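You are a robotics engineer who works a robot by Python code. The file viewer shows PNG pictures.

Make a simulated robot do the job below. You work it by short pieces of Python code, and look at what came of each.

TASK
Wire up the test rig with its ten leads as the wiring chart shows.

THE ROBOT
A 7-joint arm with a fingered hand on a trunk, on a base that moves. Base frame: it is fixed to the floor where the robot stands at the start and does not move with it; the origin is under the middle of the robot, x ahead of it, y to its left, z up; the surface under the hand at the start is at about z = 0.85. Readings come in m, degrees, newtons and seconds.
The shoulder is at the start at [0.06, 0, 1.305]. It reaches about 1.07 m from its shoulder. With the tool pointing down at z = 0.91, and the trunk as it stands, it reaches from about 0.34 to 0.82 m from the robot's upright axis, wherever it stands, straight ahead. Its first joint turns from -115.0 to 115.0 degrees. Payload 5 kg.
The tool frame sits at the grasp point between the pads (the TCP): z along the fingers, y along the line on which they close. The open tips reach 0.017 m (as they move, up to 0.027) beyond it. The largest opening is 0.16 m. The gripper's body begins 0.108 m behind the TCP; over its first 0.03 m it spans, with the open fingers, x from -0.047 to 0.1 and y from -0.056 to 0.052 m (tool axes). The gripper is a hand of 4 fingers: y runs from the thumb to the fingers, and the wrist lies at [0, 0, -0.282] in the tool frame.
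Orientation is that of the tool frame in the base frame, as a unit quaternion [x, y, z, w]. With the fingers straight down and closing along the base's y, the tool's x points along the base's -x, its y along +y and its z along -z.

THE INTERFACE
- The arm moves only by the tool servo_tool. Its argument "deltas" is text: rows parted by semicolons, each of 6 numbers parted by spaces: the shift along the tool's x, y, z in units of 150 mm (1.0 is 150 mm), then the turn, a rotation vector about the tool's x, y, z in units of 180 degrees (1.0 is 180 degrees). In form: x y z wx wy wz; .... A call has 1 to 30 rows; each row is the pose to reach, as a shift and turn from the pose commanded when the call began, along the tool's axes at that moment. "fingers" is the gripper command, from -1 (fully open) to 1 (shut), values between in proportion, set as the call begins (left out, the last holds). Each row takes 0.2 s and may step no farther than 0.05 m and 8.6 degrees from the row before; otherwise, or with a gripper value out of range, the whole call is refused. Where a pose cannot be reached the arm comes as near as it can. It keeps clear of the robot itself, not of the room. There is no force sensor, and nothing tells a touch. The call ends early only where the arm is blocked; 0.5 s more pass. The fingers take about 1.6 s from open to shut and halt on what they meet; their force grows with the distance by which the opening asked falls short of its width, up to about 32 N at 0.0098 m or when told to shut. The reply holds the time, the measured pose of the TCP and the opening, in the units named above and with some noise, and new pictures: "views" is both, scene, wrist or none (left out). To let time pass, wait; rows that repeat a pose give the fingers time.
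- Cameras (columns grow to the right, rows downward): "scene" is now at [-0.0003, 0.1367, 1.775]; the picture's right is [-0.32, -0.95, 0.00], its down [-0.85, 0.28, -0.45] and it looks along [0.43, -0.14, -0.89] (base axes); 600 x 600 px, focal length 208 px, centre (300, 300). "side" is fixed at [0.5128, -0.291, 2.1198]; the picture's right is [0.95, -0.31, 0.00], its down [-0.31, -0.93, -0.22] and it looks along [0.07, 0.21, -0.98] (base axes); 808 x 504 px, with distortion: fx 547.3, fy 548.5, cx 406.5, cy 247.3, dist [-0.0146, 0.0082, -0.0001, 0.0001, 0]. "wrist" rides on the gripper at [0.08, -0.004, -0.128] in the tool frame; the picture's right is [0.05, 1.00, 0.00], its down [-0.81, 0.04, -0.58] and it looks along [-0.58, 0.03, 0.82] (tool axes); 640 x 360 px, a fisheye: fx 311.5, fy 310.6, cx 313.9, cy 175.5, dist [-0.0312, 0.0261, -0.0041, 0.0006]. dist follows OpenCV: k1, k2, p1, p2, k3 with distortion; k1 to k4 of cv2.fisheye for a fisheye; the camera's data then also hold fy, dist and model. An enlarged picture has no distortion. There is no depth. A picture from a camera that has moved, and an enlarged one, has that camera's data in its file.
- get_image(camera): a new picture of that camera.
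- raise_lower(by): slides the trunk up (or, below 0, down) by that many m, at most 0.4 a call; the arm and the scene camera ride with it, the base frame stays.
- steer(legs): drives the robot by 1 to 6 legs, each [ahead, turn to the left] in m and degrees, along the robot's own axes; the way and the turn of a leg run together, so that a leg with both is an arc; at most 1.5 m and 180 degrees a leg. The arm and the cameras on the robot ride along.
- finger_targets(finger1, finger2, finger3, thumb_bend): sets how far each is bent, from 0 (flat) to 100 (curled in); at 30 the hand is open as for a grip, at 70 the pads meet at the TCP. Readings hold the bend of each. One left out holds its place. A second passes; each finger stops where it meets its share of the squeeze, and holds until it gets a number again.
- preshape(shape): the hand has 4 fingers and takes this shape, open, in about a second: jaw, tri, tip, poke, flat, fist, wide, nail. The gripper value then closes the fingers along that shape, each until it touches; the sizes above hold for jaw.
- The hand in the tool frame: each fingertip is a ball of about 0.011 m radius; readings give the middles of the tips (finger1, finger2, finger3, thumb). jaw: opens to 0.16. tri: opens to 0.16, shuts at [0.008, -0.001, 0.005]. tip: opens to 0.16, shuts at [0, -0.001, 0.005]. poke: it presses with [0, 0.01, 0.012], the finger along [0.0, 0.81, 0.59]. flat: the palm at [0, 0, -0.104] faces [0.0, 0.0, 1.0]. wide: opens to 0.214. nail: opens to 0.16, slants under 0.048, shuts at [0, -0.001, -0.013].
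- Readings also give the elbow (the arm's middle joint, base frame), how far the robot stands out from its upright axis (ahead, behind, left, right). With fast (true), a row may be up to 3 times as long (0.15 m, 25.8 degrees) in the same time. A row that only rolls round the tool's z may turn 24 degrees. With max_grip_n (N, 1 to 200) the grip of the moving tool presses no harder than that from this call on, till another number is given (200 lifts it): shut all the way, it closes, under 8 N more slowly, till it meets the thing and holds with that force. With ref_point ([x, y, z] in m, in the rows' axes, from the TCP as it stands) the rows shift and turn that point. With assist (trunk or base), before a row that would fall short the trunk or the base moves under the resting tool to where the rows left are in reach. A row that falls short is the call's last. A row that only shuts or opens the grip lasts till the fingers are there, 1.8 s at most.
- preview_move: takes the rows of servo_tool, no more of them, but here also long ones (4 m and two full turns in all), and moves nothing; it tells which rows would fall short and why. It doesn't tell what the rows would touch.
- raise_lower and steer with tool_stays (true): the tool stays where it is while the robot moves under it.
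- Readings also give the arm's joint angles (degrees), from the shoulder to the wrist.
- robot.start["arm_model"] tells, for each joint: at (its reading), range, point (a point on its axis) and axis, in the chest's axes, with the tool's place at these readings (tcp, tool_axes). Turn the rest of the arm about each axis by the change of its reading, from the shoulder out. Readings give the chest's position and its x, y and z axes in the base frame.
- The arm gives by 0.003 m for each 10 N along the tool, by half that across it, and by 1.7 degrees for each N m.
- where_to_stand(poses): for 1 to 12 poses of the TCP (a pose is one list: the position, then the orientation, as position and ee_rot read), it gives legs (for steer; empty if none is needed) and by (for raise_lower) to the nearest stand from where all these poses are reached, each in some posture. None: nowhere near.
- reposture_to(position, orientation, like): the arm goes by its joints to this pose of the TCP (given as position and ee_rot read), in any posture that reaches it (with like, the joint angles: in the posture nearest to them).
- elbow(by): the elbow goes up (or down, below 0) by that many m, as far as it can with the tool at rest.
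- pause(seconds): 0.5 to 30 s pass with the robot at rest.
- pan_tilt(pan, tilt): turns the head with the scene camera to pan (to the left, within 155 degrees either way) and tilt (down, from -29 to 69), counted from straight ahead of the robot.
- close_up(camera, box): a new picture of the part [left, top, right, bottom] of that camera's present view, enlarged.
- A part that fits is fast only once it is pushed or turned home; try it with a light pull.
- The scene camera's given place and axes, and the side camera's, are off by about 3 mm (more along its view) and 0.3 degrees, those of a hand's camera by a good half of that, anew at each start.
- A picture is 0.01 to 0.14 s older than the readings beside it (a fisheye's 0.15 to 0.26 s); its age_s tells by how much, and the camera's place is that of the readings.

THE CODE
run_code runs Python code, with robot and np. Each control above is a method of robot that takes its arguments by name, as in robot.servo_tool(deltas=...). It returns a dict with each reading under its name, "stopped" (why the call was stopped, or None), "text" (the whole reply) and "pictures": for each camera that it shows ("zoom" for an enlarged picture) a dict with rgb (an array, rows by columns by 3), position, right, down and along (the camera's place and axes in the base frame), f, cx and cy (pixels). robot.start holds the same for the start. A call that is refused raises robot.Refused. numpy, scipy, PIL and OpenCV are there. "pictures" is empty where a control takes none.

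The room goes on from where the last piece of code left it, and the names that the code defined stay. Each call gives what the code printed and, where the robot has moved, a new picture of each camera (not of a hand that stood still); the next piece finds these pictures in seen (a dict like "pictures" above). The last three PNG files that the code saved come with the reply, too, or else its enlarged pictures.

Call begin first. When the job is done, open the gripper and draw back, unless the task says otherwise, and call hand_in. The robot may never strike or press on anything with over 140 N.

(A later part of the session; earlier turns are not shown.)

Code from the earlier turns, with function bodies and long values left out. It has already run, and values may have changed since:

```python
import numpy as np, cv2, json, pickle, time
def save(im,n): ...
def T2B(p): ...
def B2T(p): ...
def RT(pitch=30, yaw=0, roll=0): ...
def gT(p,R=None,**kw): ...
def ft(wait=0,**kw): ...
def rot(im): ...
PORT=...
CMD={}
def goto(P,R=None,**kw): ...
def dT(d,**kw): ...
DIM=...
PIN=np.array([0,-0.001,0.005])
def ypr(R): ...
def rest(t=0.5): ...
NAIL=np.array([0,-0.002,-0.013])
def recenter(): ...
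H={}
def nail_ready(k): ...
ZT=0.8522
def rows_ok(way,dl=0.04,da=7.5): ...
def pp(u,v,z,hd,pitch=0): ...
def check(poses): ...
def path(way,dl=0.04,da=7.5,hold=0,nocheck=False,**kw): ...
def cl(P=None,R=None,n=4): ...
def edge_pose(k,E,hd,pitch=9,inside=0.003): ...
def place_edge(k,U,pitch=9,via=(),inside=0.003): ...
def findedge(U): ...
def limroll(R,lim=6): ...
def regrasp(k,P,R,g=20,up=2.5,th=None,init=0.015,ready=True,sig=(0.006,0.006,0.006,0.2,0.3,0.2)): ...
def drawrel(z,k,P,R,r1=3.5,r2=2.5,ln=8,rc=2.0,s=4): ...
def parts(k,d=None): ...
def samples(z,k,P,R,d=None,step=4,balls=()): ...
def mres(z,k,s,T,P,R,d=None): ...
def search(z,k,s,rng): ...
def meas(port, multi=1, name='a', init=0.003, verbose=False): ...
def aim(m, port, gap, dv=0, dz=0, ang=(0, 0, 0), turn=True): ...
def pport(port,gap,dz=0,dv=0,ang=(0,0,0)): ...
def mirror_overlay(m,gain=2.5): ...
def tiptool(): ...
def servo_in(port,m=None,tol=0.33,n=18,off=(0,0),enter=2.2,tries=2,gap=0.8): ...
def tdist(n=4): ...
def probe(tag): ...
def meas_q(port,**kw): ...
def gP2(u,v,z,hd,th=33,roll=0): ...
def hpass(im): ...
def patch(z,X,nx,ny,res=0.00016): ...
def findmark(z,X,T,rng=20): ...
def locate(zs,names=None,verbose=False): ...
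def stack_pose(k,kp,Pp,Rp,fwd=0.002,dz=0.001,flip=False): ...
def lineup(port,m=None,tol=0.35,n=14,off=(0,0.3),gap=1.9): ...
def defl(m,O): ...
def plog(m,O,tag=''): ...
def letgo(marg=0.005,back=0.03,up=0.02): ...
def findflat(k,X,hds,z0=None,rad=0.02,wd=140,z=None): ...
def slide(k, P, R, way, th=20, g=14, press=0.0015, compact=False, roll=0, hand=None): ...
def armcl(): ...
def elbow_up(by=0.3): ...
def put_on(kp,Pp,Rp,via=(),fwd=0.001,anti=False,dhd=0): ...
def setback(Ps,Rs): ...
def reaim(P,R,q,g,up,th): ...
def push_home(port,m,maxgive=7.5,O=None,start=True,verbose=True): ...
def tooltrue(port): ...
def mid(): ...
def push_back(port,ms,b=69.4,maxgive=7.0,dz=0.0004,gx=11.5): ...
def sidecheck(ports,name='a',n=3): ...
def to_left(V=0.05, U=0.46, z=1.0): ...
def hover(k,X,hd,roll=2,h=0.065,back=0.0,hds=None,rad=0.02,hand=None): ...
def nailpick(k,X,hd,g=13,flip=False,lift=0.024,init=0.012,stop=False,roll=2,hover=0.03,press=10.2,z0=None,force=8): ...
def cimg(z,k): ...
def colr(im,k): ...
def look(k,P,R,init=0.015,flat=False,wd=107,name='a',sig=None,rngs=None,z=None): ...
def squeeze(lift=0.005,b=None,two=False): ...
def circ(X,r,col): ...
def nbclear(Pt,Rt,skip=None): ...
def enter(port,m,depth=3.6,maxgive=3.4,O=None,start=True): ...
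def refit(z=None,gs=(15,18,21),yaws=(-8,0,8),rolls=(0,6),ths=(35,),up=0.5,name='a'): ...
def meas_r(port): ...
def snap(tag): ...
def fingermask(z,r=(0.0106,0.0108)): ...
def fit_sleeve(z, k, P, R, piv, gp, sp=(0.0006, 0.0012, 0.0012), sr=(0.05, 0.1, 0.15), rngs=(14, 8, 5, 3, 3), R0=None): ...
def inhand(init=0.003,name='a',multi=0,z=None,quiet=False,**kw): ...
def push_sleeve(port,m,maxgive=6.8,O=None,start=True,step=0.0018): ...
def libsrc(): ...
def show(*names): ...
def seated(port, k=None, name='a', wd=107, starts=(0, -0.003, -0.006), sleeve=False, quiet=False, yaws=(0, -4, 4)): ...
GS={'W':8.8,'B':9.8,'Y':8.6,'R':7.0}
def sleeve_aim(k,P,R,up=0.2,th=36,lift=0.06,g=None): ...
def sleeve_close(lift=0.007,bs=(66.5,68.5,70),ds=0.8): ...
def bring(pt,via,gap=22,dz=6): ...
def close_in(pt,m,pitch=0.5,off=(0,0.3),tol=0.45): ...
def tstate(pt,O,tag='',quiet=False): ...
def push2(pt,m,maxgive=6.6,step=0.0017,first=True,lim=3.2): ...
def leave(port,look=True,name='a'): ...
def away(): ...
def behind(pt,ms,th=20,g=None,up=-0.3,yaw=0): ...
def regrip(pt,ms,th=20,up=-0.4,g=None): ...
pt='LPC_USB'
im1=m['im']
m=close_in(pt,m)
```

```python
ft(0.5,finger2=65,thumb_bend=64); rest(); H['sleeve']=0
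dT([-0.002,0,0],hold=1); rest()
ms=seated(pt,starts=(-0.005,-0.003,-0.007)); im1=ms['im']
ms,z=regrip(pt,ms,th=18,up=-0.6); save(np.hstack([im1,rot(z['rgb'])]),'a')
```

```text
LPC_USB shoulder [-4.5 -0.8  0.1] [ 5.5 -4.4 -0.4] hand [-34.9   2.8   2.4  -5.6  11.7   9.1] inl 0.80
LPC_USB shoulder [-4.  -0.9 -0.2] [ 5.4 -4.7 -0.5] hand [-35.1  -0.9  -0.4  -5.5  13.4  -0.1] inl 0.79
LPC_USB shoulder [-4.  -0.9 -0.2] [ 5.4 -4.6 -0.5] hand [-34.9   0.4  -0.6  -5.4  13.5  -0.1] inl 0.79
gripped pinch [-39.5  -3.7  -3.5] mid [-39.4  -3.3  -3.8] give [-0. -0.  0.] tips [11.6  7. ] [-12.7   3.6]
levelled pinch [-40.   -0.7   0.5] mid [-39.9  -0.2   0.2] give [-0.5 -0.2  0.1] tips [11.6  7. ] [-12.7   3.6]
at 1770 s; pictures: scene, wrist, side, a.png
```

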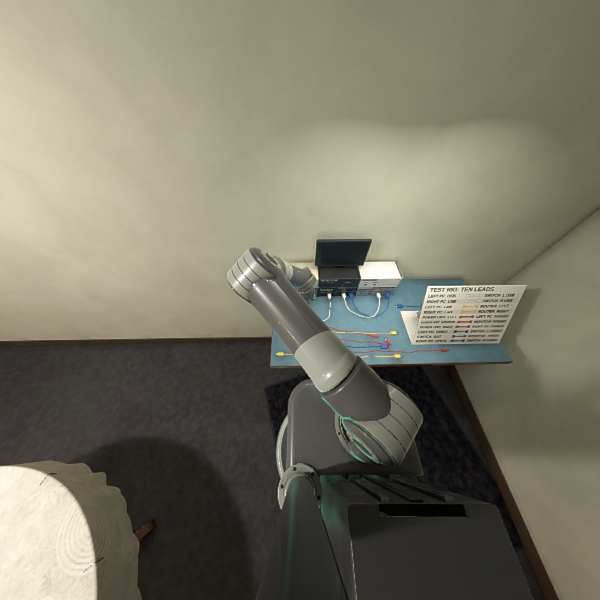

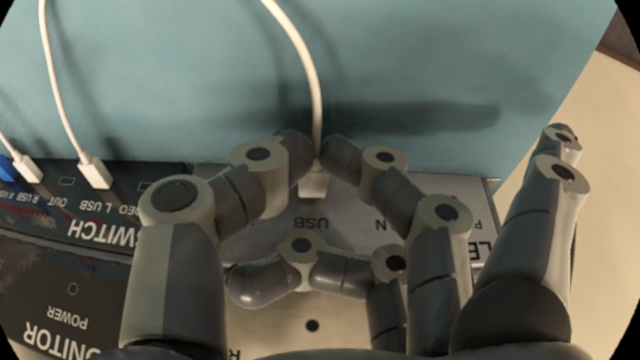

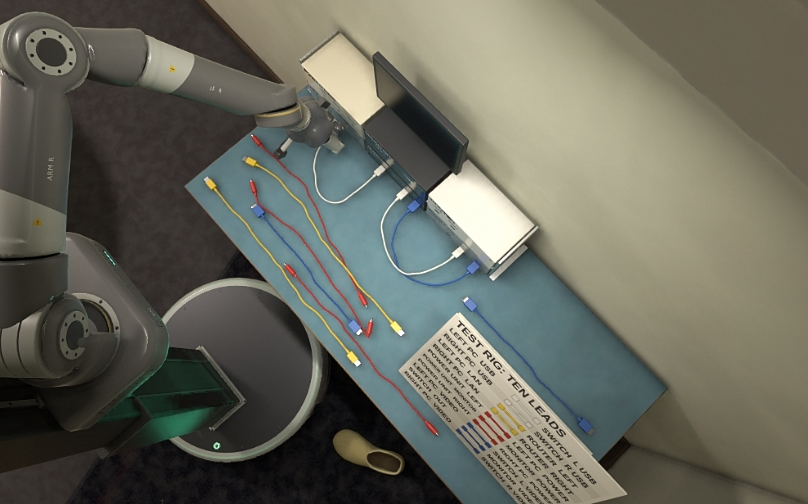

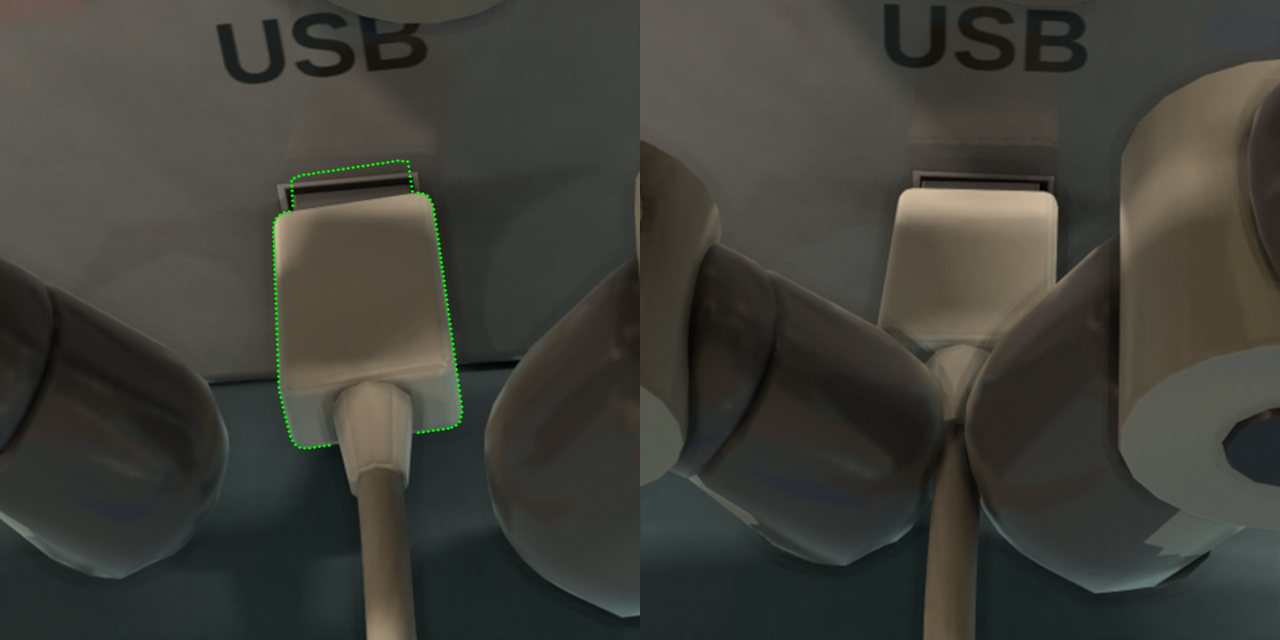

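```python
why,dep=push2(pt,None,first=False)
if why=='full force' and dep>DIM['W']['l']-0.9: ms=leave(pt,name='c')
```

```text
depth 4.5 pinch [-39.7  -0.7   0.6] mid [-0.2  0.3] give [-1.9 -0.2  0.1] tips [11.6  7. ] [-12.7   3.6]
  depth 4.8 pinch [-39.4  -0.8   0.7] mid [-0.3  0.4] give [-3.3 -0.3  0.2] tips [11.6  7. ] [-12.7   3.6]
  depth 5.4 pinch [-38.8  -0.8   0.7] mid [-1.9  0.6] give [-4.3 -0.4  0.2] tips [10.8  5.6] [-15.    4.6]
  depth 5.8 pinch [-38.4  -0.9   0.2] mid [-2.   0.1] give [-5.7 -0.5 -0.2] tips [10.8  5.6] [-15.    4.6]
  depth 9.3 pinch [-34.9  -0.9   1.1] mid [-2.   0.9] give [-3.9 -0.4  0.6] tips [10.8  5.6] [-15.    4.6]
  depth 9.8 pinch [-34.4  -0.8   0.5] mid [-1.9  0.4] give [-5.1 -0.3  0. ] tips [10.8  5.6] [-15.    4.6]
  depth 9.8 pinch [-34.4  -0.7   0.5] mid [ 0.1 -0.7] give [-6.7 -0.2  0. ] tips [12.2  7.4] [-12.6   4.8]
full force
relaxed pinch [-35.   -0.7   1. ] mid [-35.1   0.1  -0.2] give [-1.3 -0.2  0.5] tips [12.2  7.4] [-12.6   4.8]
depth 9.2 of 8.7
LPC_USB shoulder [-0.4  0.2  0.7] [-0.1  0.2 -1.1] hand [-36.7  -1.3  17.8   0.1  18.3   0.9] inl 0.77
at 1784 s; pictures: scene, wrist, side, a.png, c.png, b.png
```

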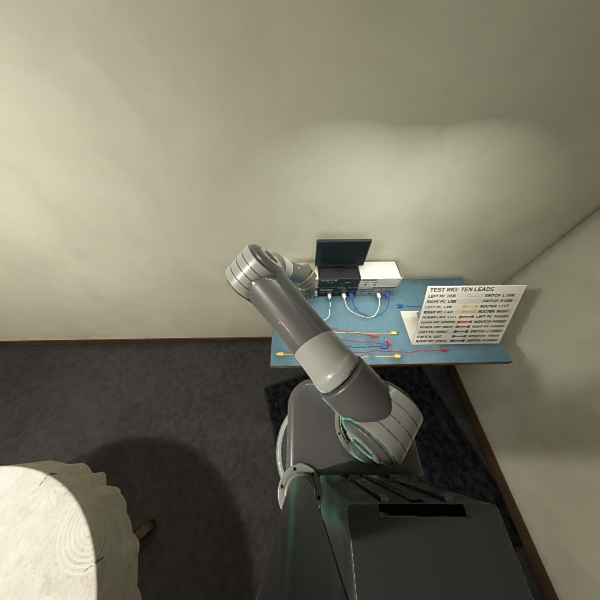

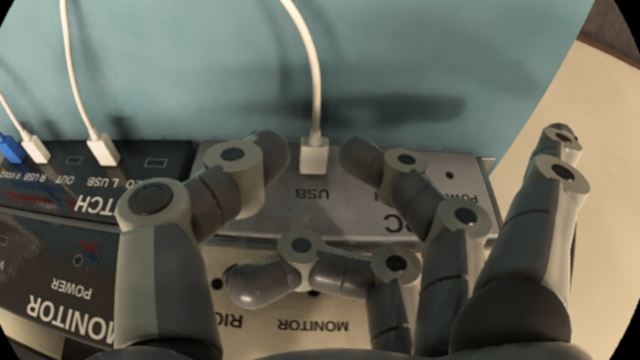

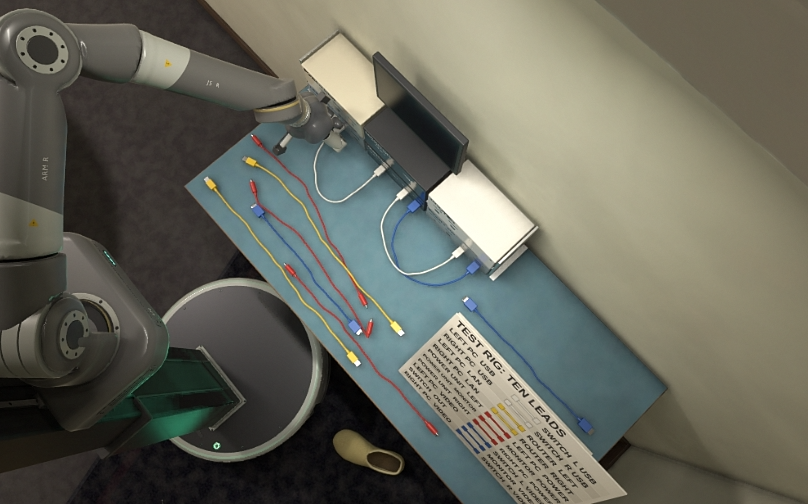

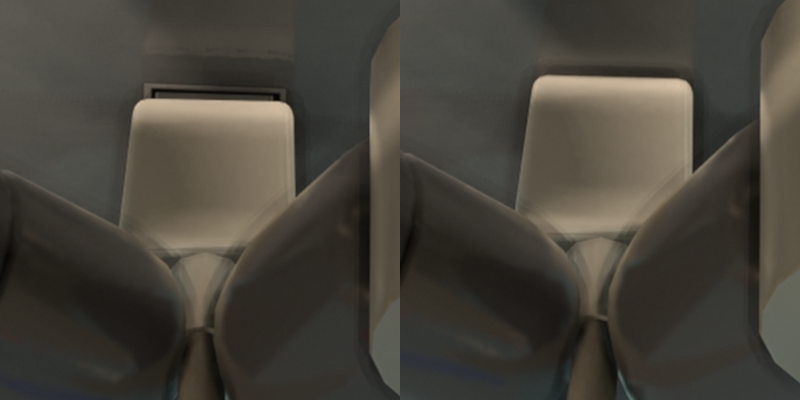

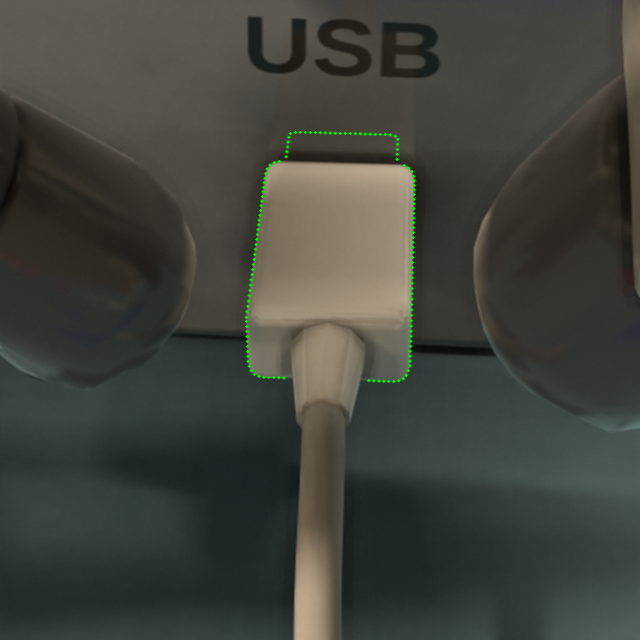

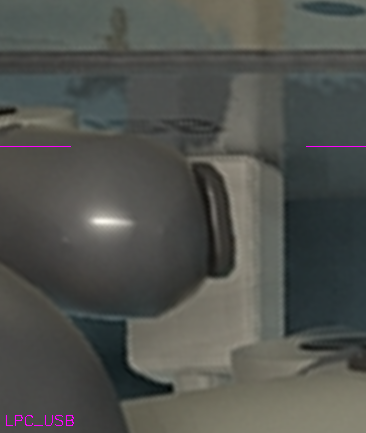

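```python
away(); gT([0.50,0.06,1.0],RT(20,0)); nail_ready('B'); to_left(0.08,0.43,1.0)
Py,Ry,q=hover('Y',(0.404,0.143),110,back=-0.01); im1=q['im']
R=RT(0,90,2); way=[(T2B([0.335,0.04,ZT+0.075])-R@NAIL,R)]
print(rows_ok(way)); path(way); rest(); recenter()
ok=nailpick('B',(0.335,0.053),90,g=13,press=14.5); print(ok, armcl()); save(im1,'b')
```

```text
found Y [0.3994 0.1557 0.8582] [110.    1.6  -0.4] inl 0.77
True
found B [0.3379 0.0509 0.8589] [88.   0.3 -0.6] inl 0.93
[-13.5   0.1  10. ] h 15.5 inl 0.88
   in hand [-13.3   1.1  -6.1] [ 0.   0.7 -1.1] inl 0.82 sc 174 T [0.3377 0.0508 0.8811] [87.9  0.5  3.2]
gap 35.4 [14.0, 72.0, 14.0, 57.0]
True ('elbow', [0.06, 0.3, 1.25], 'chart', 470, 'mon', 285)
at 1811 s; pictures: scene, wrist, side, a.png, b.png
```

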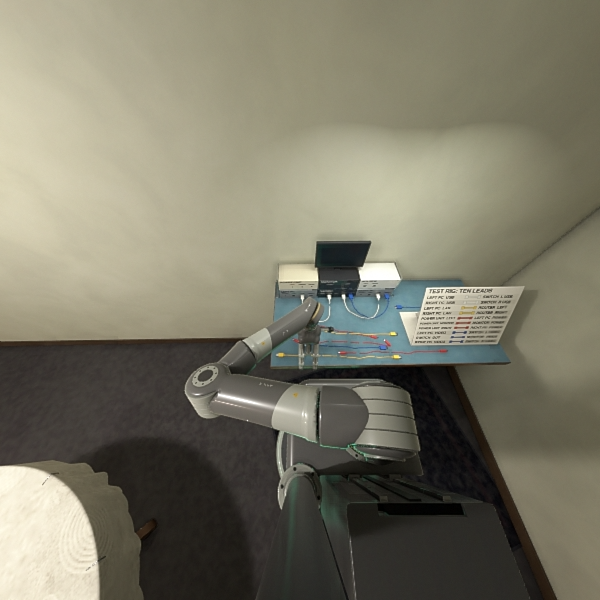

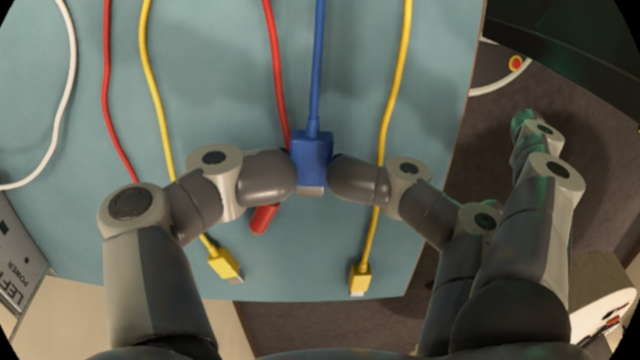

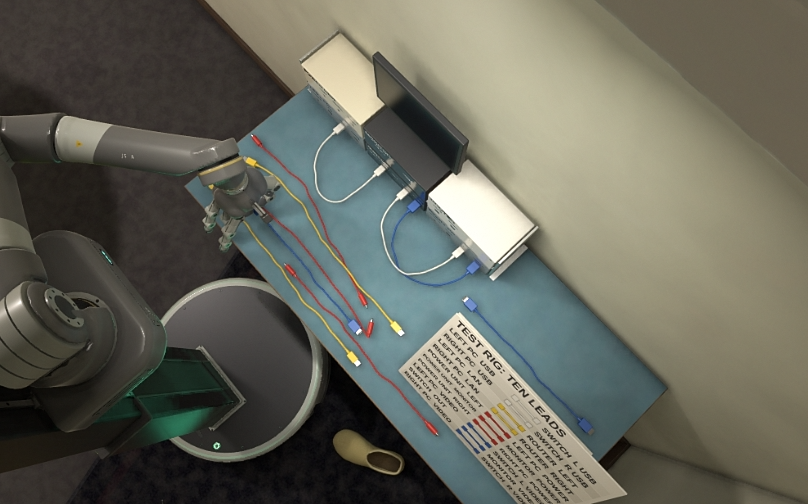

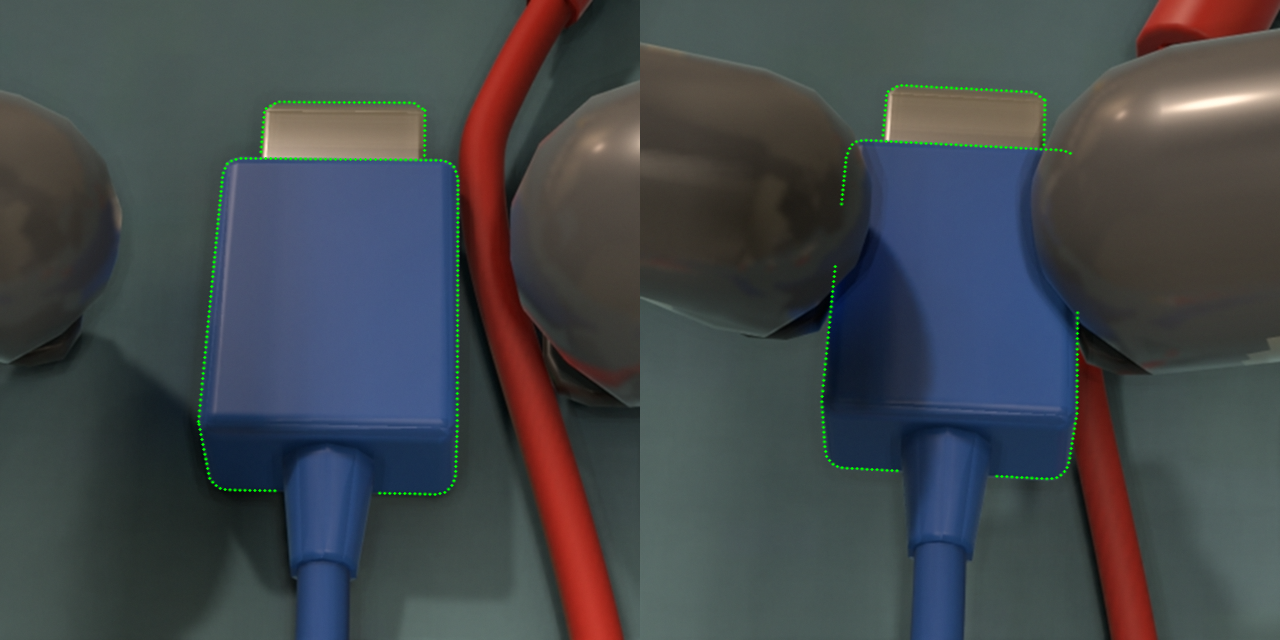

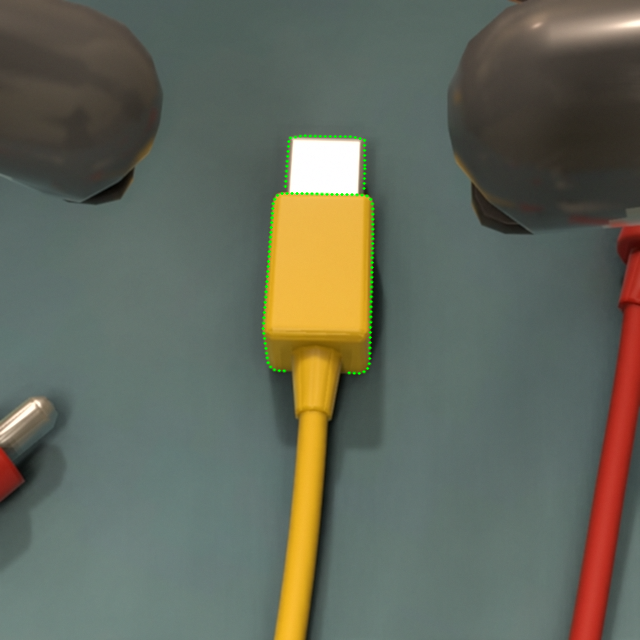

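```python
P,R=put_on('Y',Py,Ry,via=[pp(0.35,0.055,0.895,88),pp(0.41,0.10,0.893,95),pp(0.407,0.135,0.885,106)],fwd=0.001)
import shutil; shutil.copy('a.png','b.png')
if abs(ypr(R)[2])<6 and B2T(P)[2]>0.867: sleeve_aim('B',P,R,th=18,up=-0.7); print(armcl())
```

```text
in hand [-13.3   1.1  -6. ] [ 0.3  0.3 -1. ] inl 0.83 sc 173 T [0.3988 0.1574 0.8727] [110.1   0.1   0.1]
plug B T [0.402  0.1611 0.8696] ypr [96.3 -1.2  3. ] inl 0.64 n 200
moved [ 1.8 -4.4 -1.8] -13.7
hand [0.0, 62.0, 100.0, 62.0] (array([-0.0003,  0.0267,  0.0075]), array([-0.0003, -0.029 ,  0.0035]))
plug B T [0.4023 0.1603 0.8702] ypr [96.6 -1.6  0.1] inl 0.83 n 234
plug B T [0.4037 0.1606 0.8704] ypr [96.5 -1.   0. ] inl 0.76 n 206
plug B T [0.4027 0.1602 0.8717] ypr [96.5 -1.1  0.1] inl 0.74 n 198
(array([-36.6779,  -0.5606,  -0.73  ]), array([ 0.3, 18. , -0.1])) [(3.4, 'f2', 'table'), (6.2, 'th', 'table'), (17.0, 'f1', 'table')]
('elbow', [0.15, 0.28, 1.29], 'chart', 448, 'mon', 212)
at 1833 s; pictures: scene, wrist, side, b.png, a.png
```

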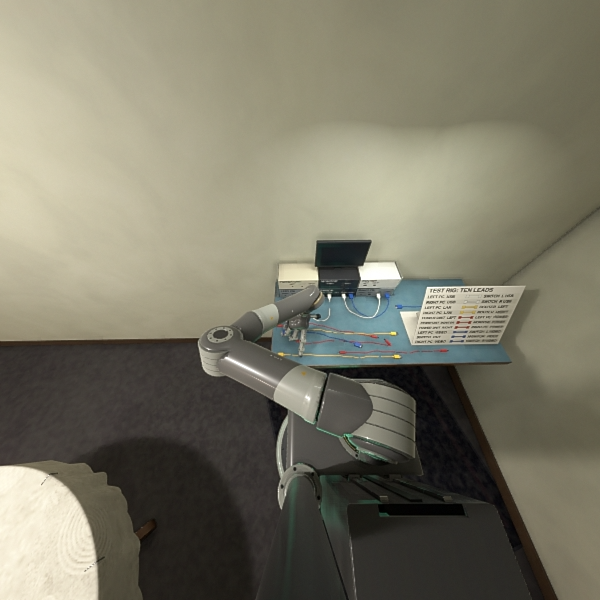

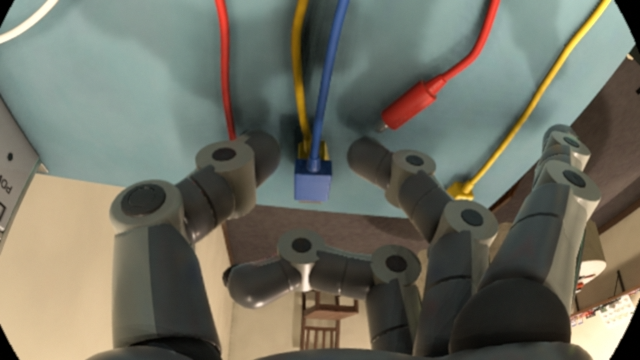

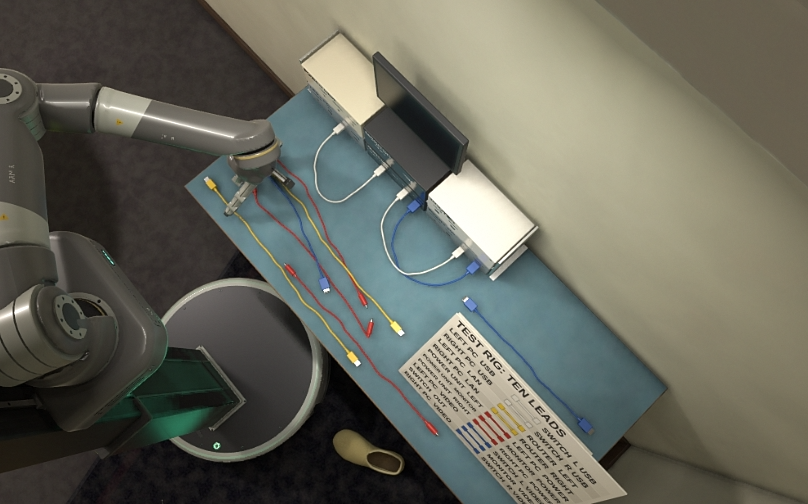

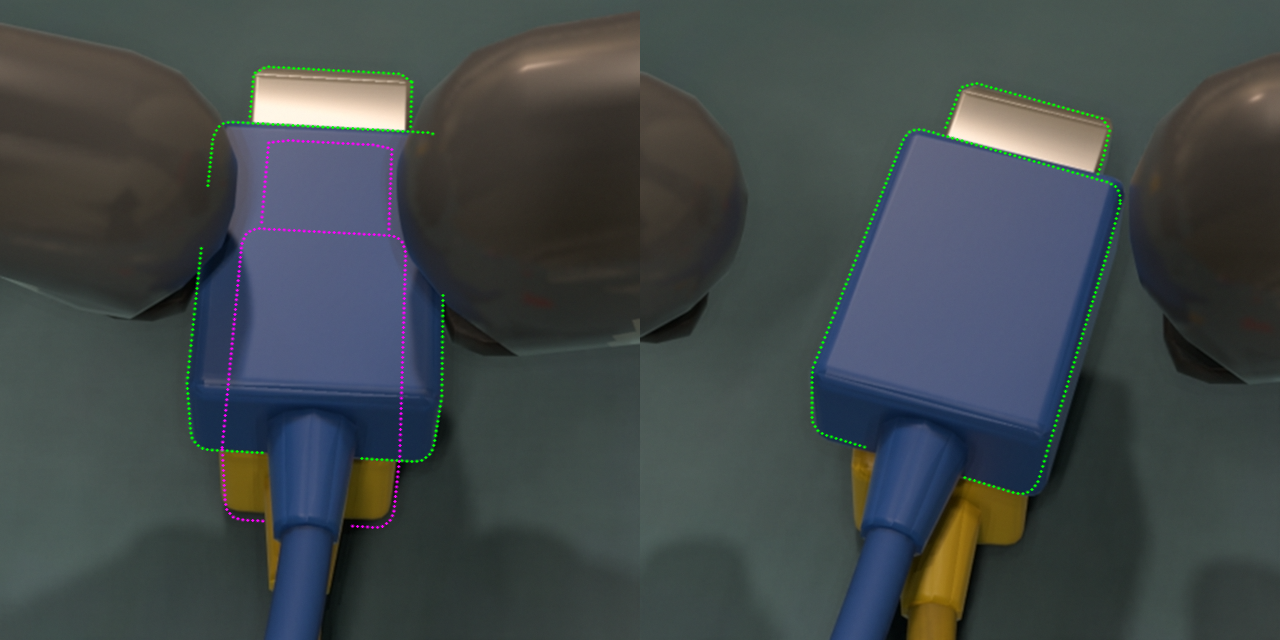

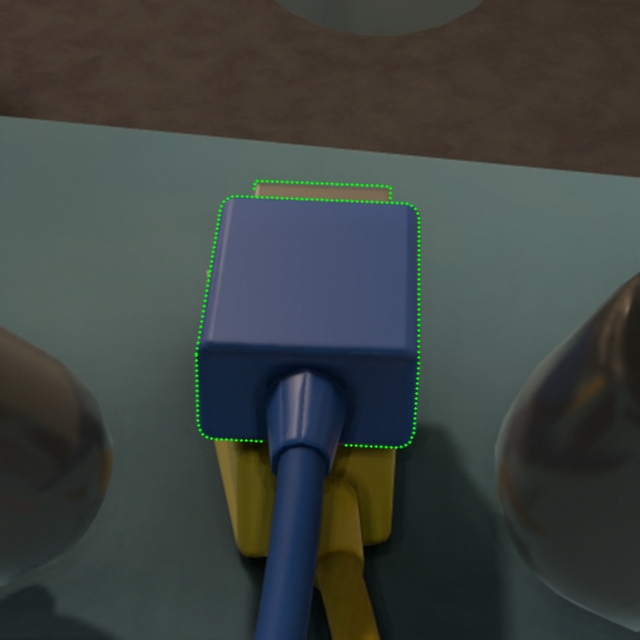

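```python
q=sleeve_close(ds=0.5)
```

```text
d 24.0 24.0 [ 0.  12.3  6.9] [  0.4 -11.6   4.9]
   in hand [-39.3  -1.6   1.1] [-1.4 16.8 -1.3] inl 0.94 sc 187 n 198 T [0.3995 0.1626 0.8761] [98.1 -2.2  1.2]
at 1839 s; pictures: scene, wrist, side, a.png
```

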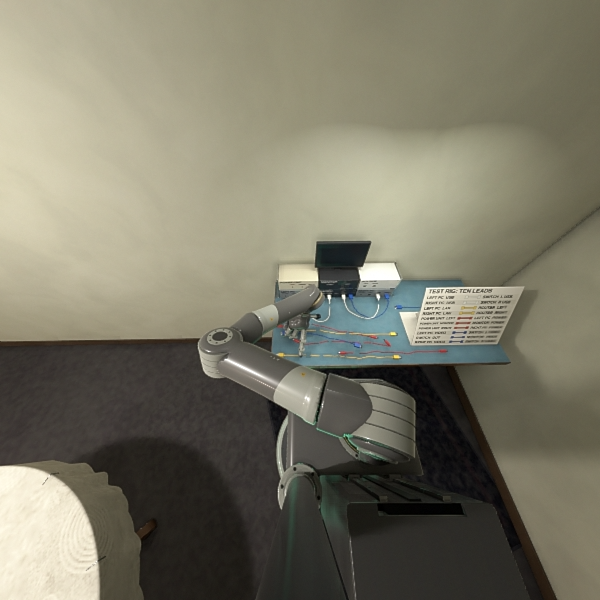

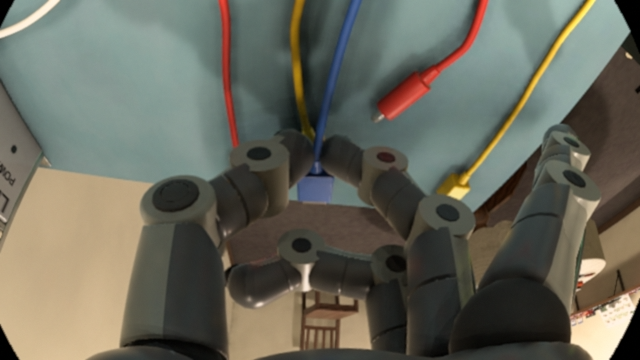

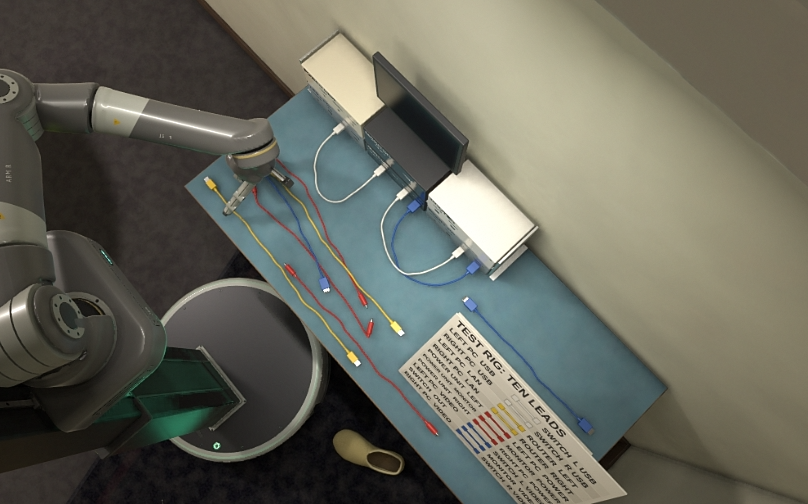

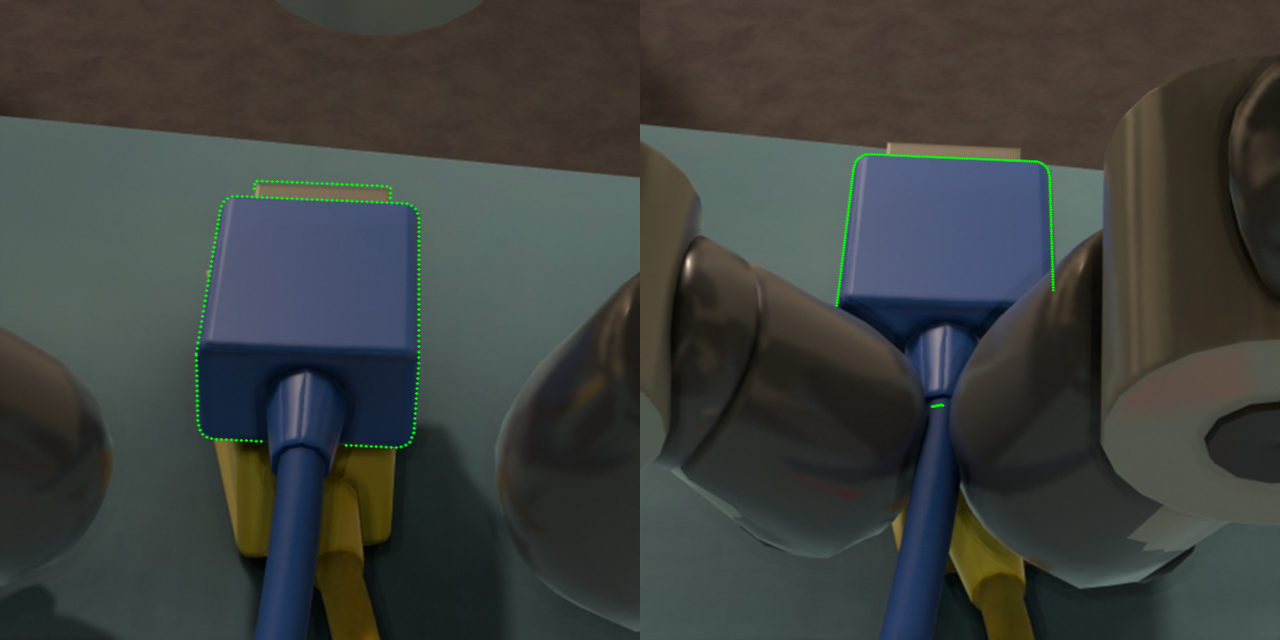

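```python
GS['B']=9.0; H['sleeve']=38.6; pt='SW_LVIDEO'
way=[pp(0.405,0.17,0.905,95),pp(0.47,0.20,0.915,70)]
print(rows_ok(way,dl=0.025,da=6)); path(way,dl=0.025,da=6); rest(); inhand(multi=1,name=None)
m=bring(pt,[pp(0.53,0.09,0.915,20),pp(0.565,-0.03,0.905,3)]); im1=m['im']
m=close_in(pt,m); print(m['tip'].round(1),m['rel'].round(1),cl(n=3)); save(np.hstack([im1,m['im']]),'a')
```

```text
True
   in hand [-38.8  -1.5  -0.5] [-1.4 19.5 -1.8] inl 1.00 sc 248 n 200 T [0.4694 0.1984 0.9141] [70.3  2.7  0.5]
('elbow', [0.22, 0.23, 1.3], 'chart', 373, 'mon', 166)
SW_LVIDEO tip [-24.   -1.6   6. ] sh [-33.   -1.7   6.2] ypr [0.4 1.4 0.9] | hand [-37.8  -1.3  -1.3] [-1.5 20.8 -3. ] inl 0.98 n 19 e 3.0
SW_LVIDEO tip [-7.5  1.1 -0.1] sh [-16.5   1.2  -0.1] ypr [-0.3  0.1  0.3] | hand [-37.3  -1.4  -1.7] [-1.4 21.  -2.9] inl 0.99 n 23 e 3.7
lineup 2 [[-4.7, -0.1, -0.0], [-2.3, 0.1, 0.3]] [0.2 0.7 0.3]
[(np.float64(15.6), 'th', 'SW_LUSB'), (np.float64(37.8), 'f2', 'SW_LUSB'), (np.float64(38.9), 'f1', 'LPC_USB')]
[-2.3  0.1  0.6] [-37.2  -1.4  -1.8  -1.4  21.1  -2.9] [(8.3, 'f2', 'table'), (10.1, 'th', 'table'), (15.5, 'f1', 'table')]
at 1849 s; pictures: scene, wrist, side, a.png
```

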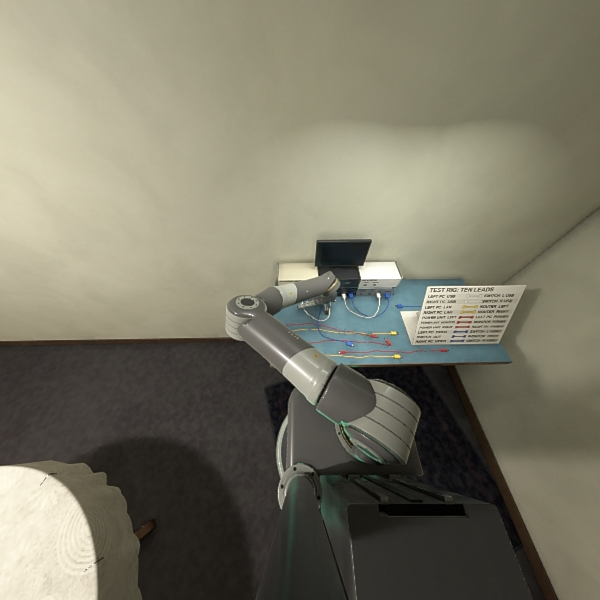

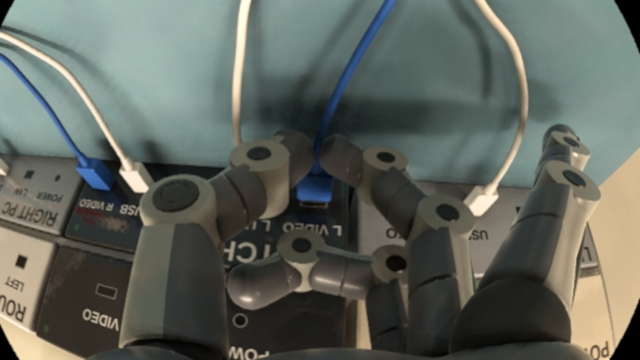

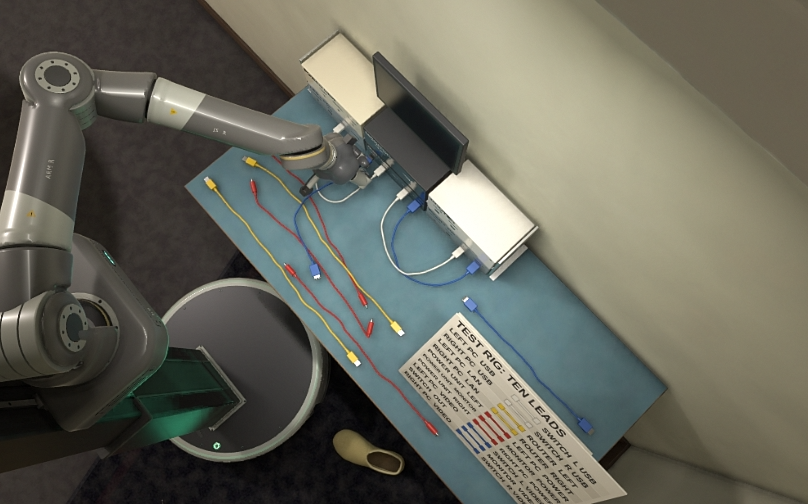

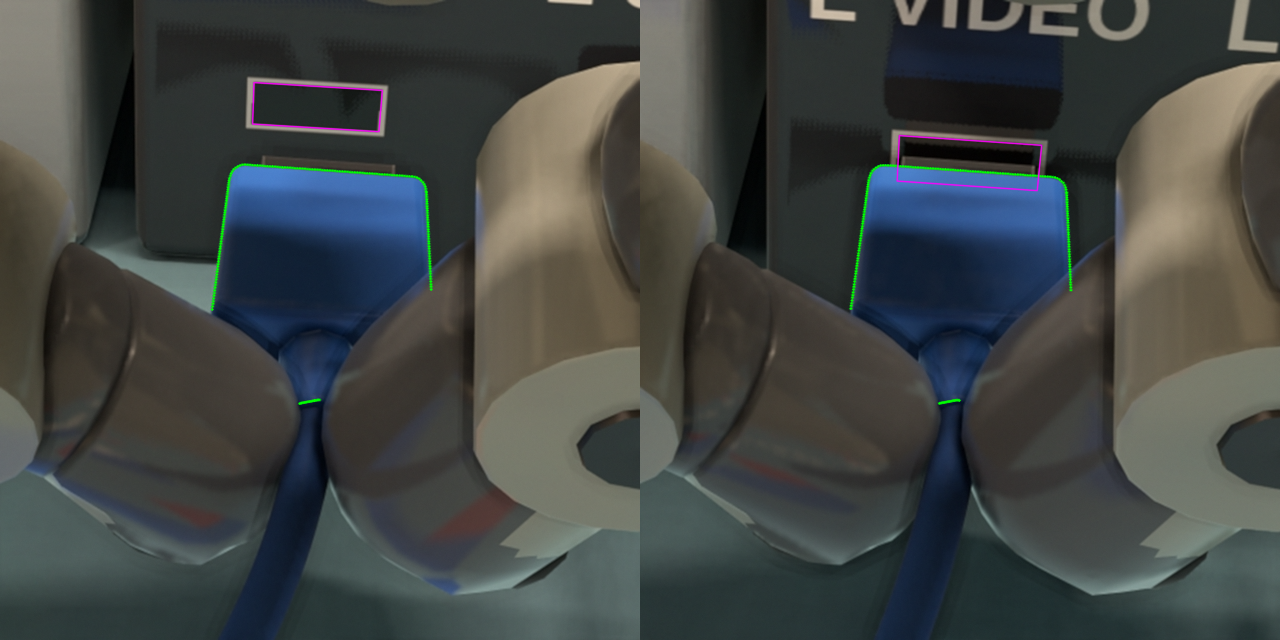

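```python
why,dep=push2(pt,m)
```

```text
start pinch [-48.6  -1.6  -0.6] mid [-48.5  -0.3  -1.5] give [-0.3 -0.1  0.2] tips [12.3  6.9] [-11.6   4.9]
  depth 0.7 pinch [-45.5  -1.7  -0.9] mid [-0.4 -1.9] give [-1.3 -0.2 -0.1] tips [12.3  6.9] [-11.6   4.9]
  depth 1.6 pinch [-44.6  -2.   -0.2] mid [-0.7 -1.2] give [-2.1 -0.5  0.5] tips [12.3  6.9] [-11.6   4.9]
  depth 2.6 pinch [-43.7  -1.8  -1. ] mid [-0.5 -2. ] give [-2.9 -0.3 -0.2] tips [12.3  6.9] [-11.6   4.9]
  depth 3.8 pinch [-42.4  -2.1  -0.8] mid [-3.4 -1. ] give [-3.3 -0.6 -0.1] tips [9.5 6.2] [-14.1   4.1]
drifted
relaxed pinch [-42.8  -2.1  -0.8] mid [-42.7  -3.1  -0.9] give [-0.6 -0.3  0. ] tips [10.1  6.3] [-14.1   4.1]
depth 3.5 of 9.0
at 1855 s; pictures: scene, wrist, side, a.png, b.png
```

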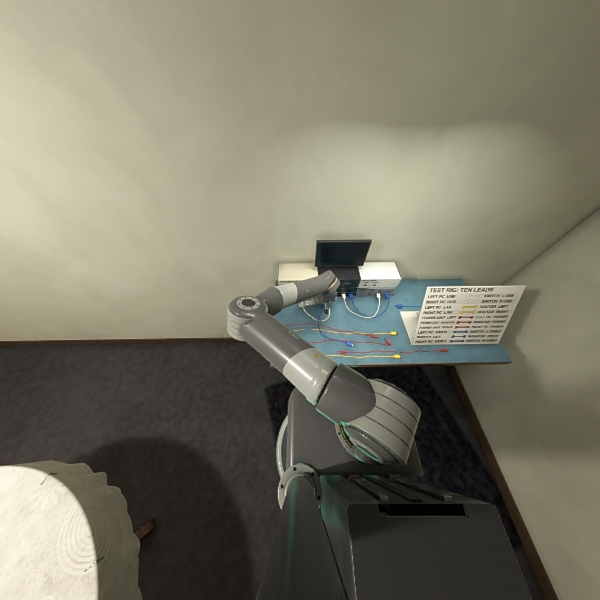

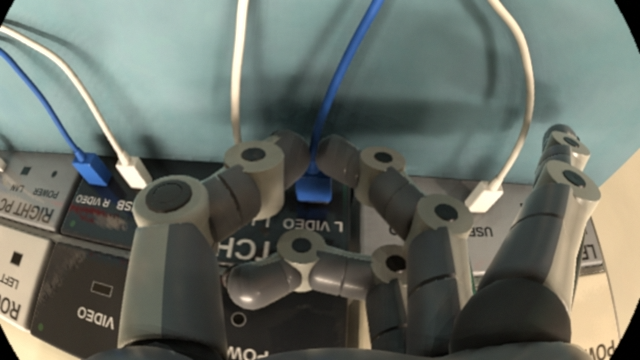

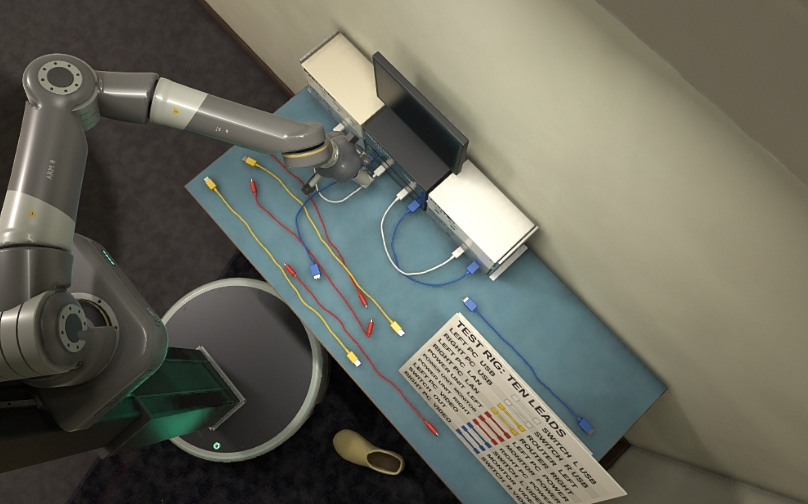

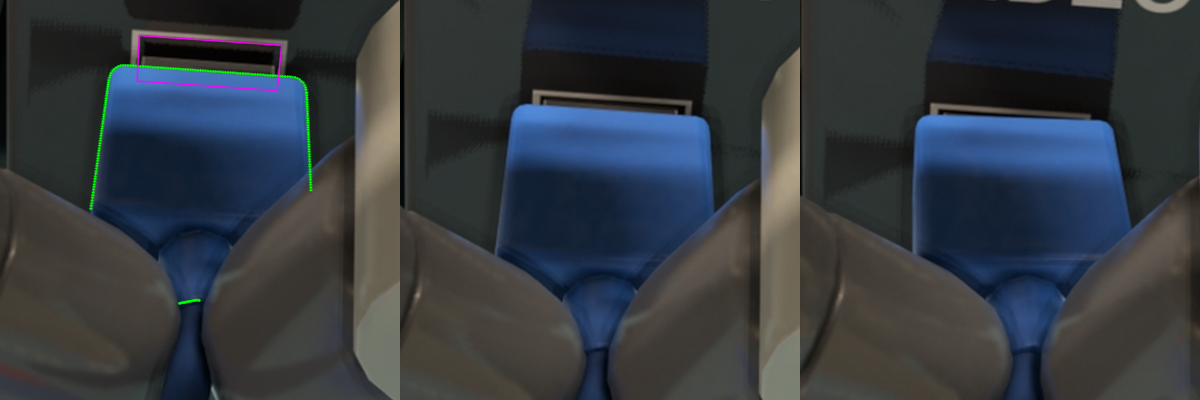

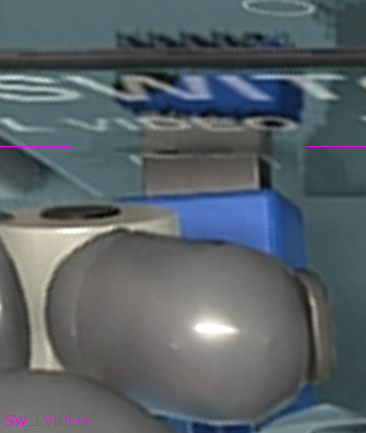

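```python
dT([0,0.0024,0.0005],hold=1,nocheck=True); rest(); p,md,gv,z=tstate(pt,H['O'])
why,dep=push2(pt,None,first=False)
```

```text
pinch [-43.1  -0.4   0.1] mid [-43.2   2.2  -1. ] give [-1.  -1.   0.4] tips [14.1  6.5] [-10.7   5.2]
  depth 4.1 pinch [-42.2   0.4   0.4] mid [1.1 0.2] give [-1.8 -0.3  0.7] tips [12.9  7. ] [-13.5   3.1]
  depth 3.9 pinch [-42.4  -2.7   1. ] mid [-1.9 -1.2] give [-3.7 -3.3  1.3] tips [10.4  6.4] [-10.5   8. ]
  depth 3.7 pinch [-42.6  -0.1   1.3] mid [-0.2 -0.8] give [-5.6 -0.7  1.6] tips [9.4 6.1] [-11.2   8.3]
  depth 3.8 pinch [-42.5  -0.6   1.2] mid [-0.6 -0.8] give [-7.1 -1.2  1.5] tips [9.4 6.1] [-11.2   8.3]
full force
relaxed pinch [-43.2  -0.5   1.9] mid [-42.3  -1.    0.1] give [-1.5 -0.5  1.4] tips [8.3 5.7] [-11.2   8.3]
depth 3.1 of 9.0
at 1863 s; pictures: scene, wrist, side, a.png, b.png
```

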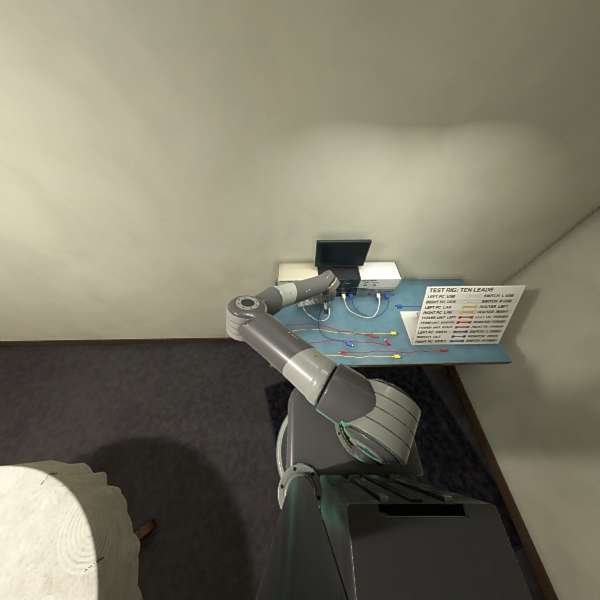

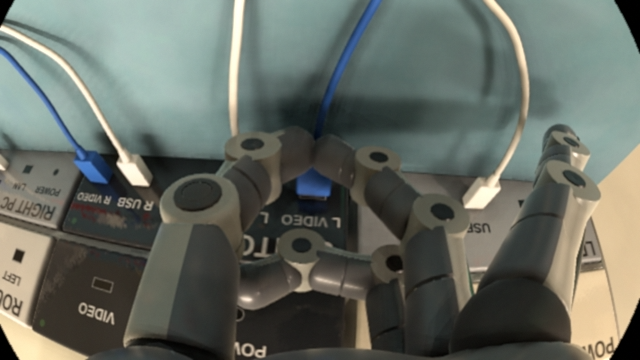

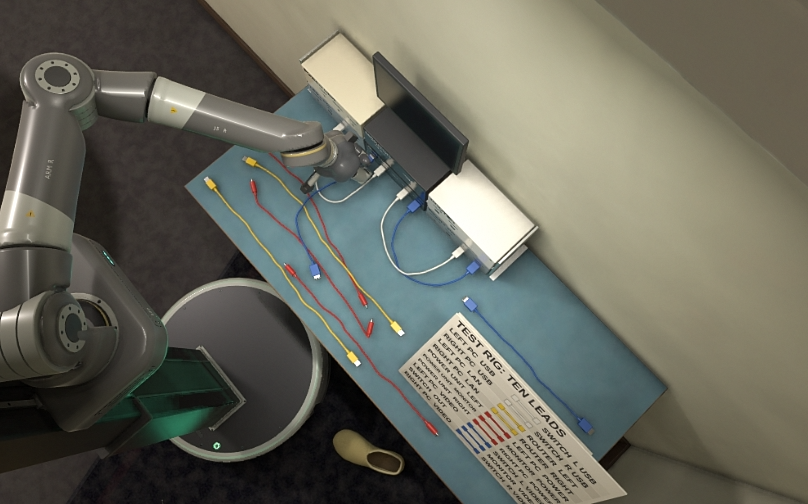

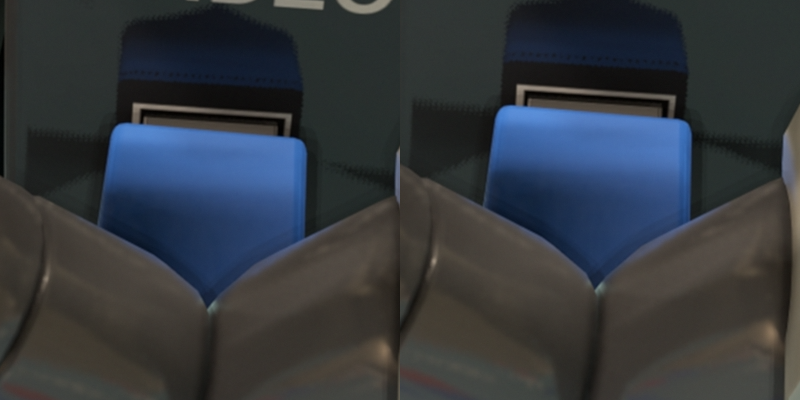

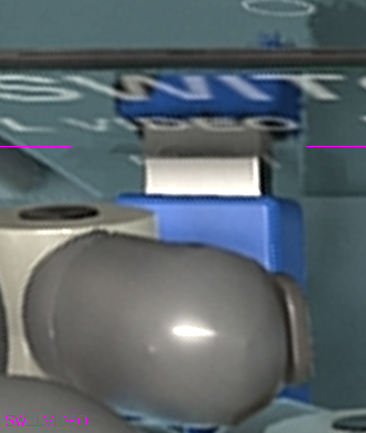

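```python
open('lib59.py','w').write('''
def behind(pt,ms,th=20,g=None,up=-0.3,yaw=0):
    k=PORT[pt][2]; g=g or DIM[k]['L']+GS[k]+0.3
    G=ms['P']+ms['R']@np.array([-g,0,up])/1000; Rw=RT(th,yaw); Rn=Rw@ms['Rt'].T@CMD['R']
    Gc=CMD['P']+CMD['R']@PIN+G-(ms['Pt']+ms['Rt']@PIN); return Gc-Rn@PIN,Rn
def regrip(pt,ms,th=18,up=-0.6,g=None):
    k=PORT[pt][2]; g=g or DIM[k]['L']+GS[k]+0.3
    for i in range(4):
        if i and np.abs(ms['rel'][:3]-[-g,0,up]).max()<0.7+0.1*i: break
        goto(*behind(pt,ms,th=th,g=g,up=up),dl=0.004,hold=1); rest(); ms=seated(pt,starts=(ms['sh'][0]/1000,),yaws=(ms['ypr'][0],))
    for b in (66.5,68.5,70): ft(0.5,finger2=b,thumb_bend=b)
    Pt,Rt,z=tooltrue(pt); H['O']=B2T(Pt-CMD['P']); H['k']=k
    p,md,gv,z=tstate(pt,H['O'],'gripped'); H['x0']=p[0]-(ms['sh'][0]+DIM[k]['l'])
    d=np.array([0,-md[1],0.2-md[2]])
    if np.abs(d).max()>0.9: dT(d/1000,hold=1,dl=0.002,nocheck=True); rest(); p,md,gv,z=tstate(pt,H['O'],'levelled')
    return ms,z
def stage2(pt,th=18,up=-0.6,g=None,maxgive=6.6,b=(65,64.5)):
    k=PORT[pt][2]; ft(0.5,finger2=b[0],thumb_bend=b[1]); H['sleeve']=0; dT([-0.002,0,0],hold=1); rest()
    ms=seated(pt,starts=(-0.005,-0.003,-0.007)); im1=ms['im']
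    if ms['q']['inl']<0.5: raise RuntimeError('poor fit')
    ms,z=regrip(pt,ms,th=th,up=up,g=g); save(np.hstack([im1,rot(z['rgb'])]),'b')
    return push2(pt,None,first=False,maxgive=maxgive,side=False)
''')
s=open('lib58.py').read().replace("first=True,lim=3.2):","first=True,lim=3.2,side=True):").replace("'a'); sidecheck([pt],'b'); return why","'a')\n    if side: sidecheck([pt],'b')\n    return why")
s=s.replace("    sidecheck([port],'b'); return ms","    return ms")
open('lib58.py','w').write(s); exec(s); exec(open('lib59.py').read())
why,dep=stage2(pt)
if why=='full force' and dep>DIM['B']['l']-0.9: ms=leave(pt,name='c')
```

```text
SW_LVIDEO shoulder [-6.   0.4  0.4] [-3.2 -4.8  0.2] hand [-36.8  -2.7   3.2   2.1  15.7  -2.8] inl 0.81
SW_LVIDEO shoulder [-5.   0.1  0.1] [-3.3 -5.2  0.2] hand [-37.3  -0.4   0.1   3.3  12.8  -0.1] inl 0.83
SW_LVIDEO shoulder [-5.3  0.2  0.2] [-3.2 -5.   0.2] hand [-35.8   0.5  -0.4   3.2  13.   -0.1] inl 0.83
gripped pinch [-42.2   2.6  -3.3] mid [-42.8   0.3  -3.4] give [-0. -0.  0.] tips [9.1 6.1] [-15.7   3.7]
levelled pinch [-43.1   1.6   0.5] mid [-42.4   3.4  -1.3] give [-0.9 -0.7  0.2] tips [13.3  7.6] [-11.6   6.2]
  depth 3.0 pinch [-42.9   2.1   0.5] mid [ 3.9 -1.3] give [-2.4 -0.2  0.2] tips [13.3  7.6] [-11.6   6.2]
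drifted
relaxed pinch [-43.1   1.8   0.6] mid [-42.4   3.6  -1.2] give [-0.4 -0.4  0.2] tips [13.3  7.6] [-11.6   6.2]
depth 2.9 of 9.0
at 1877 s; pictures: scene, wrist, side, b.png, a.png
```

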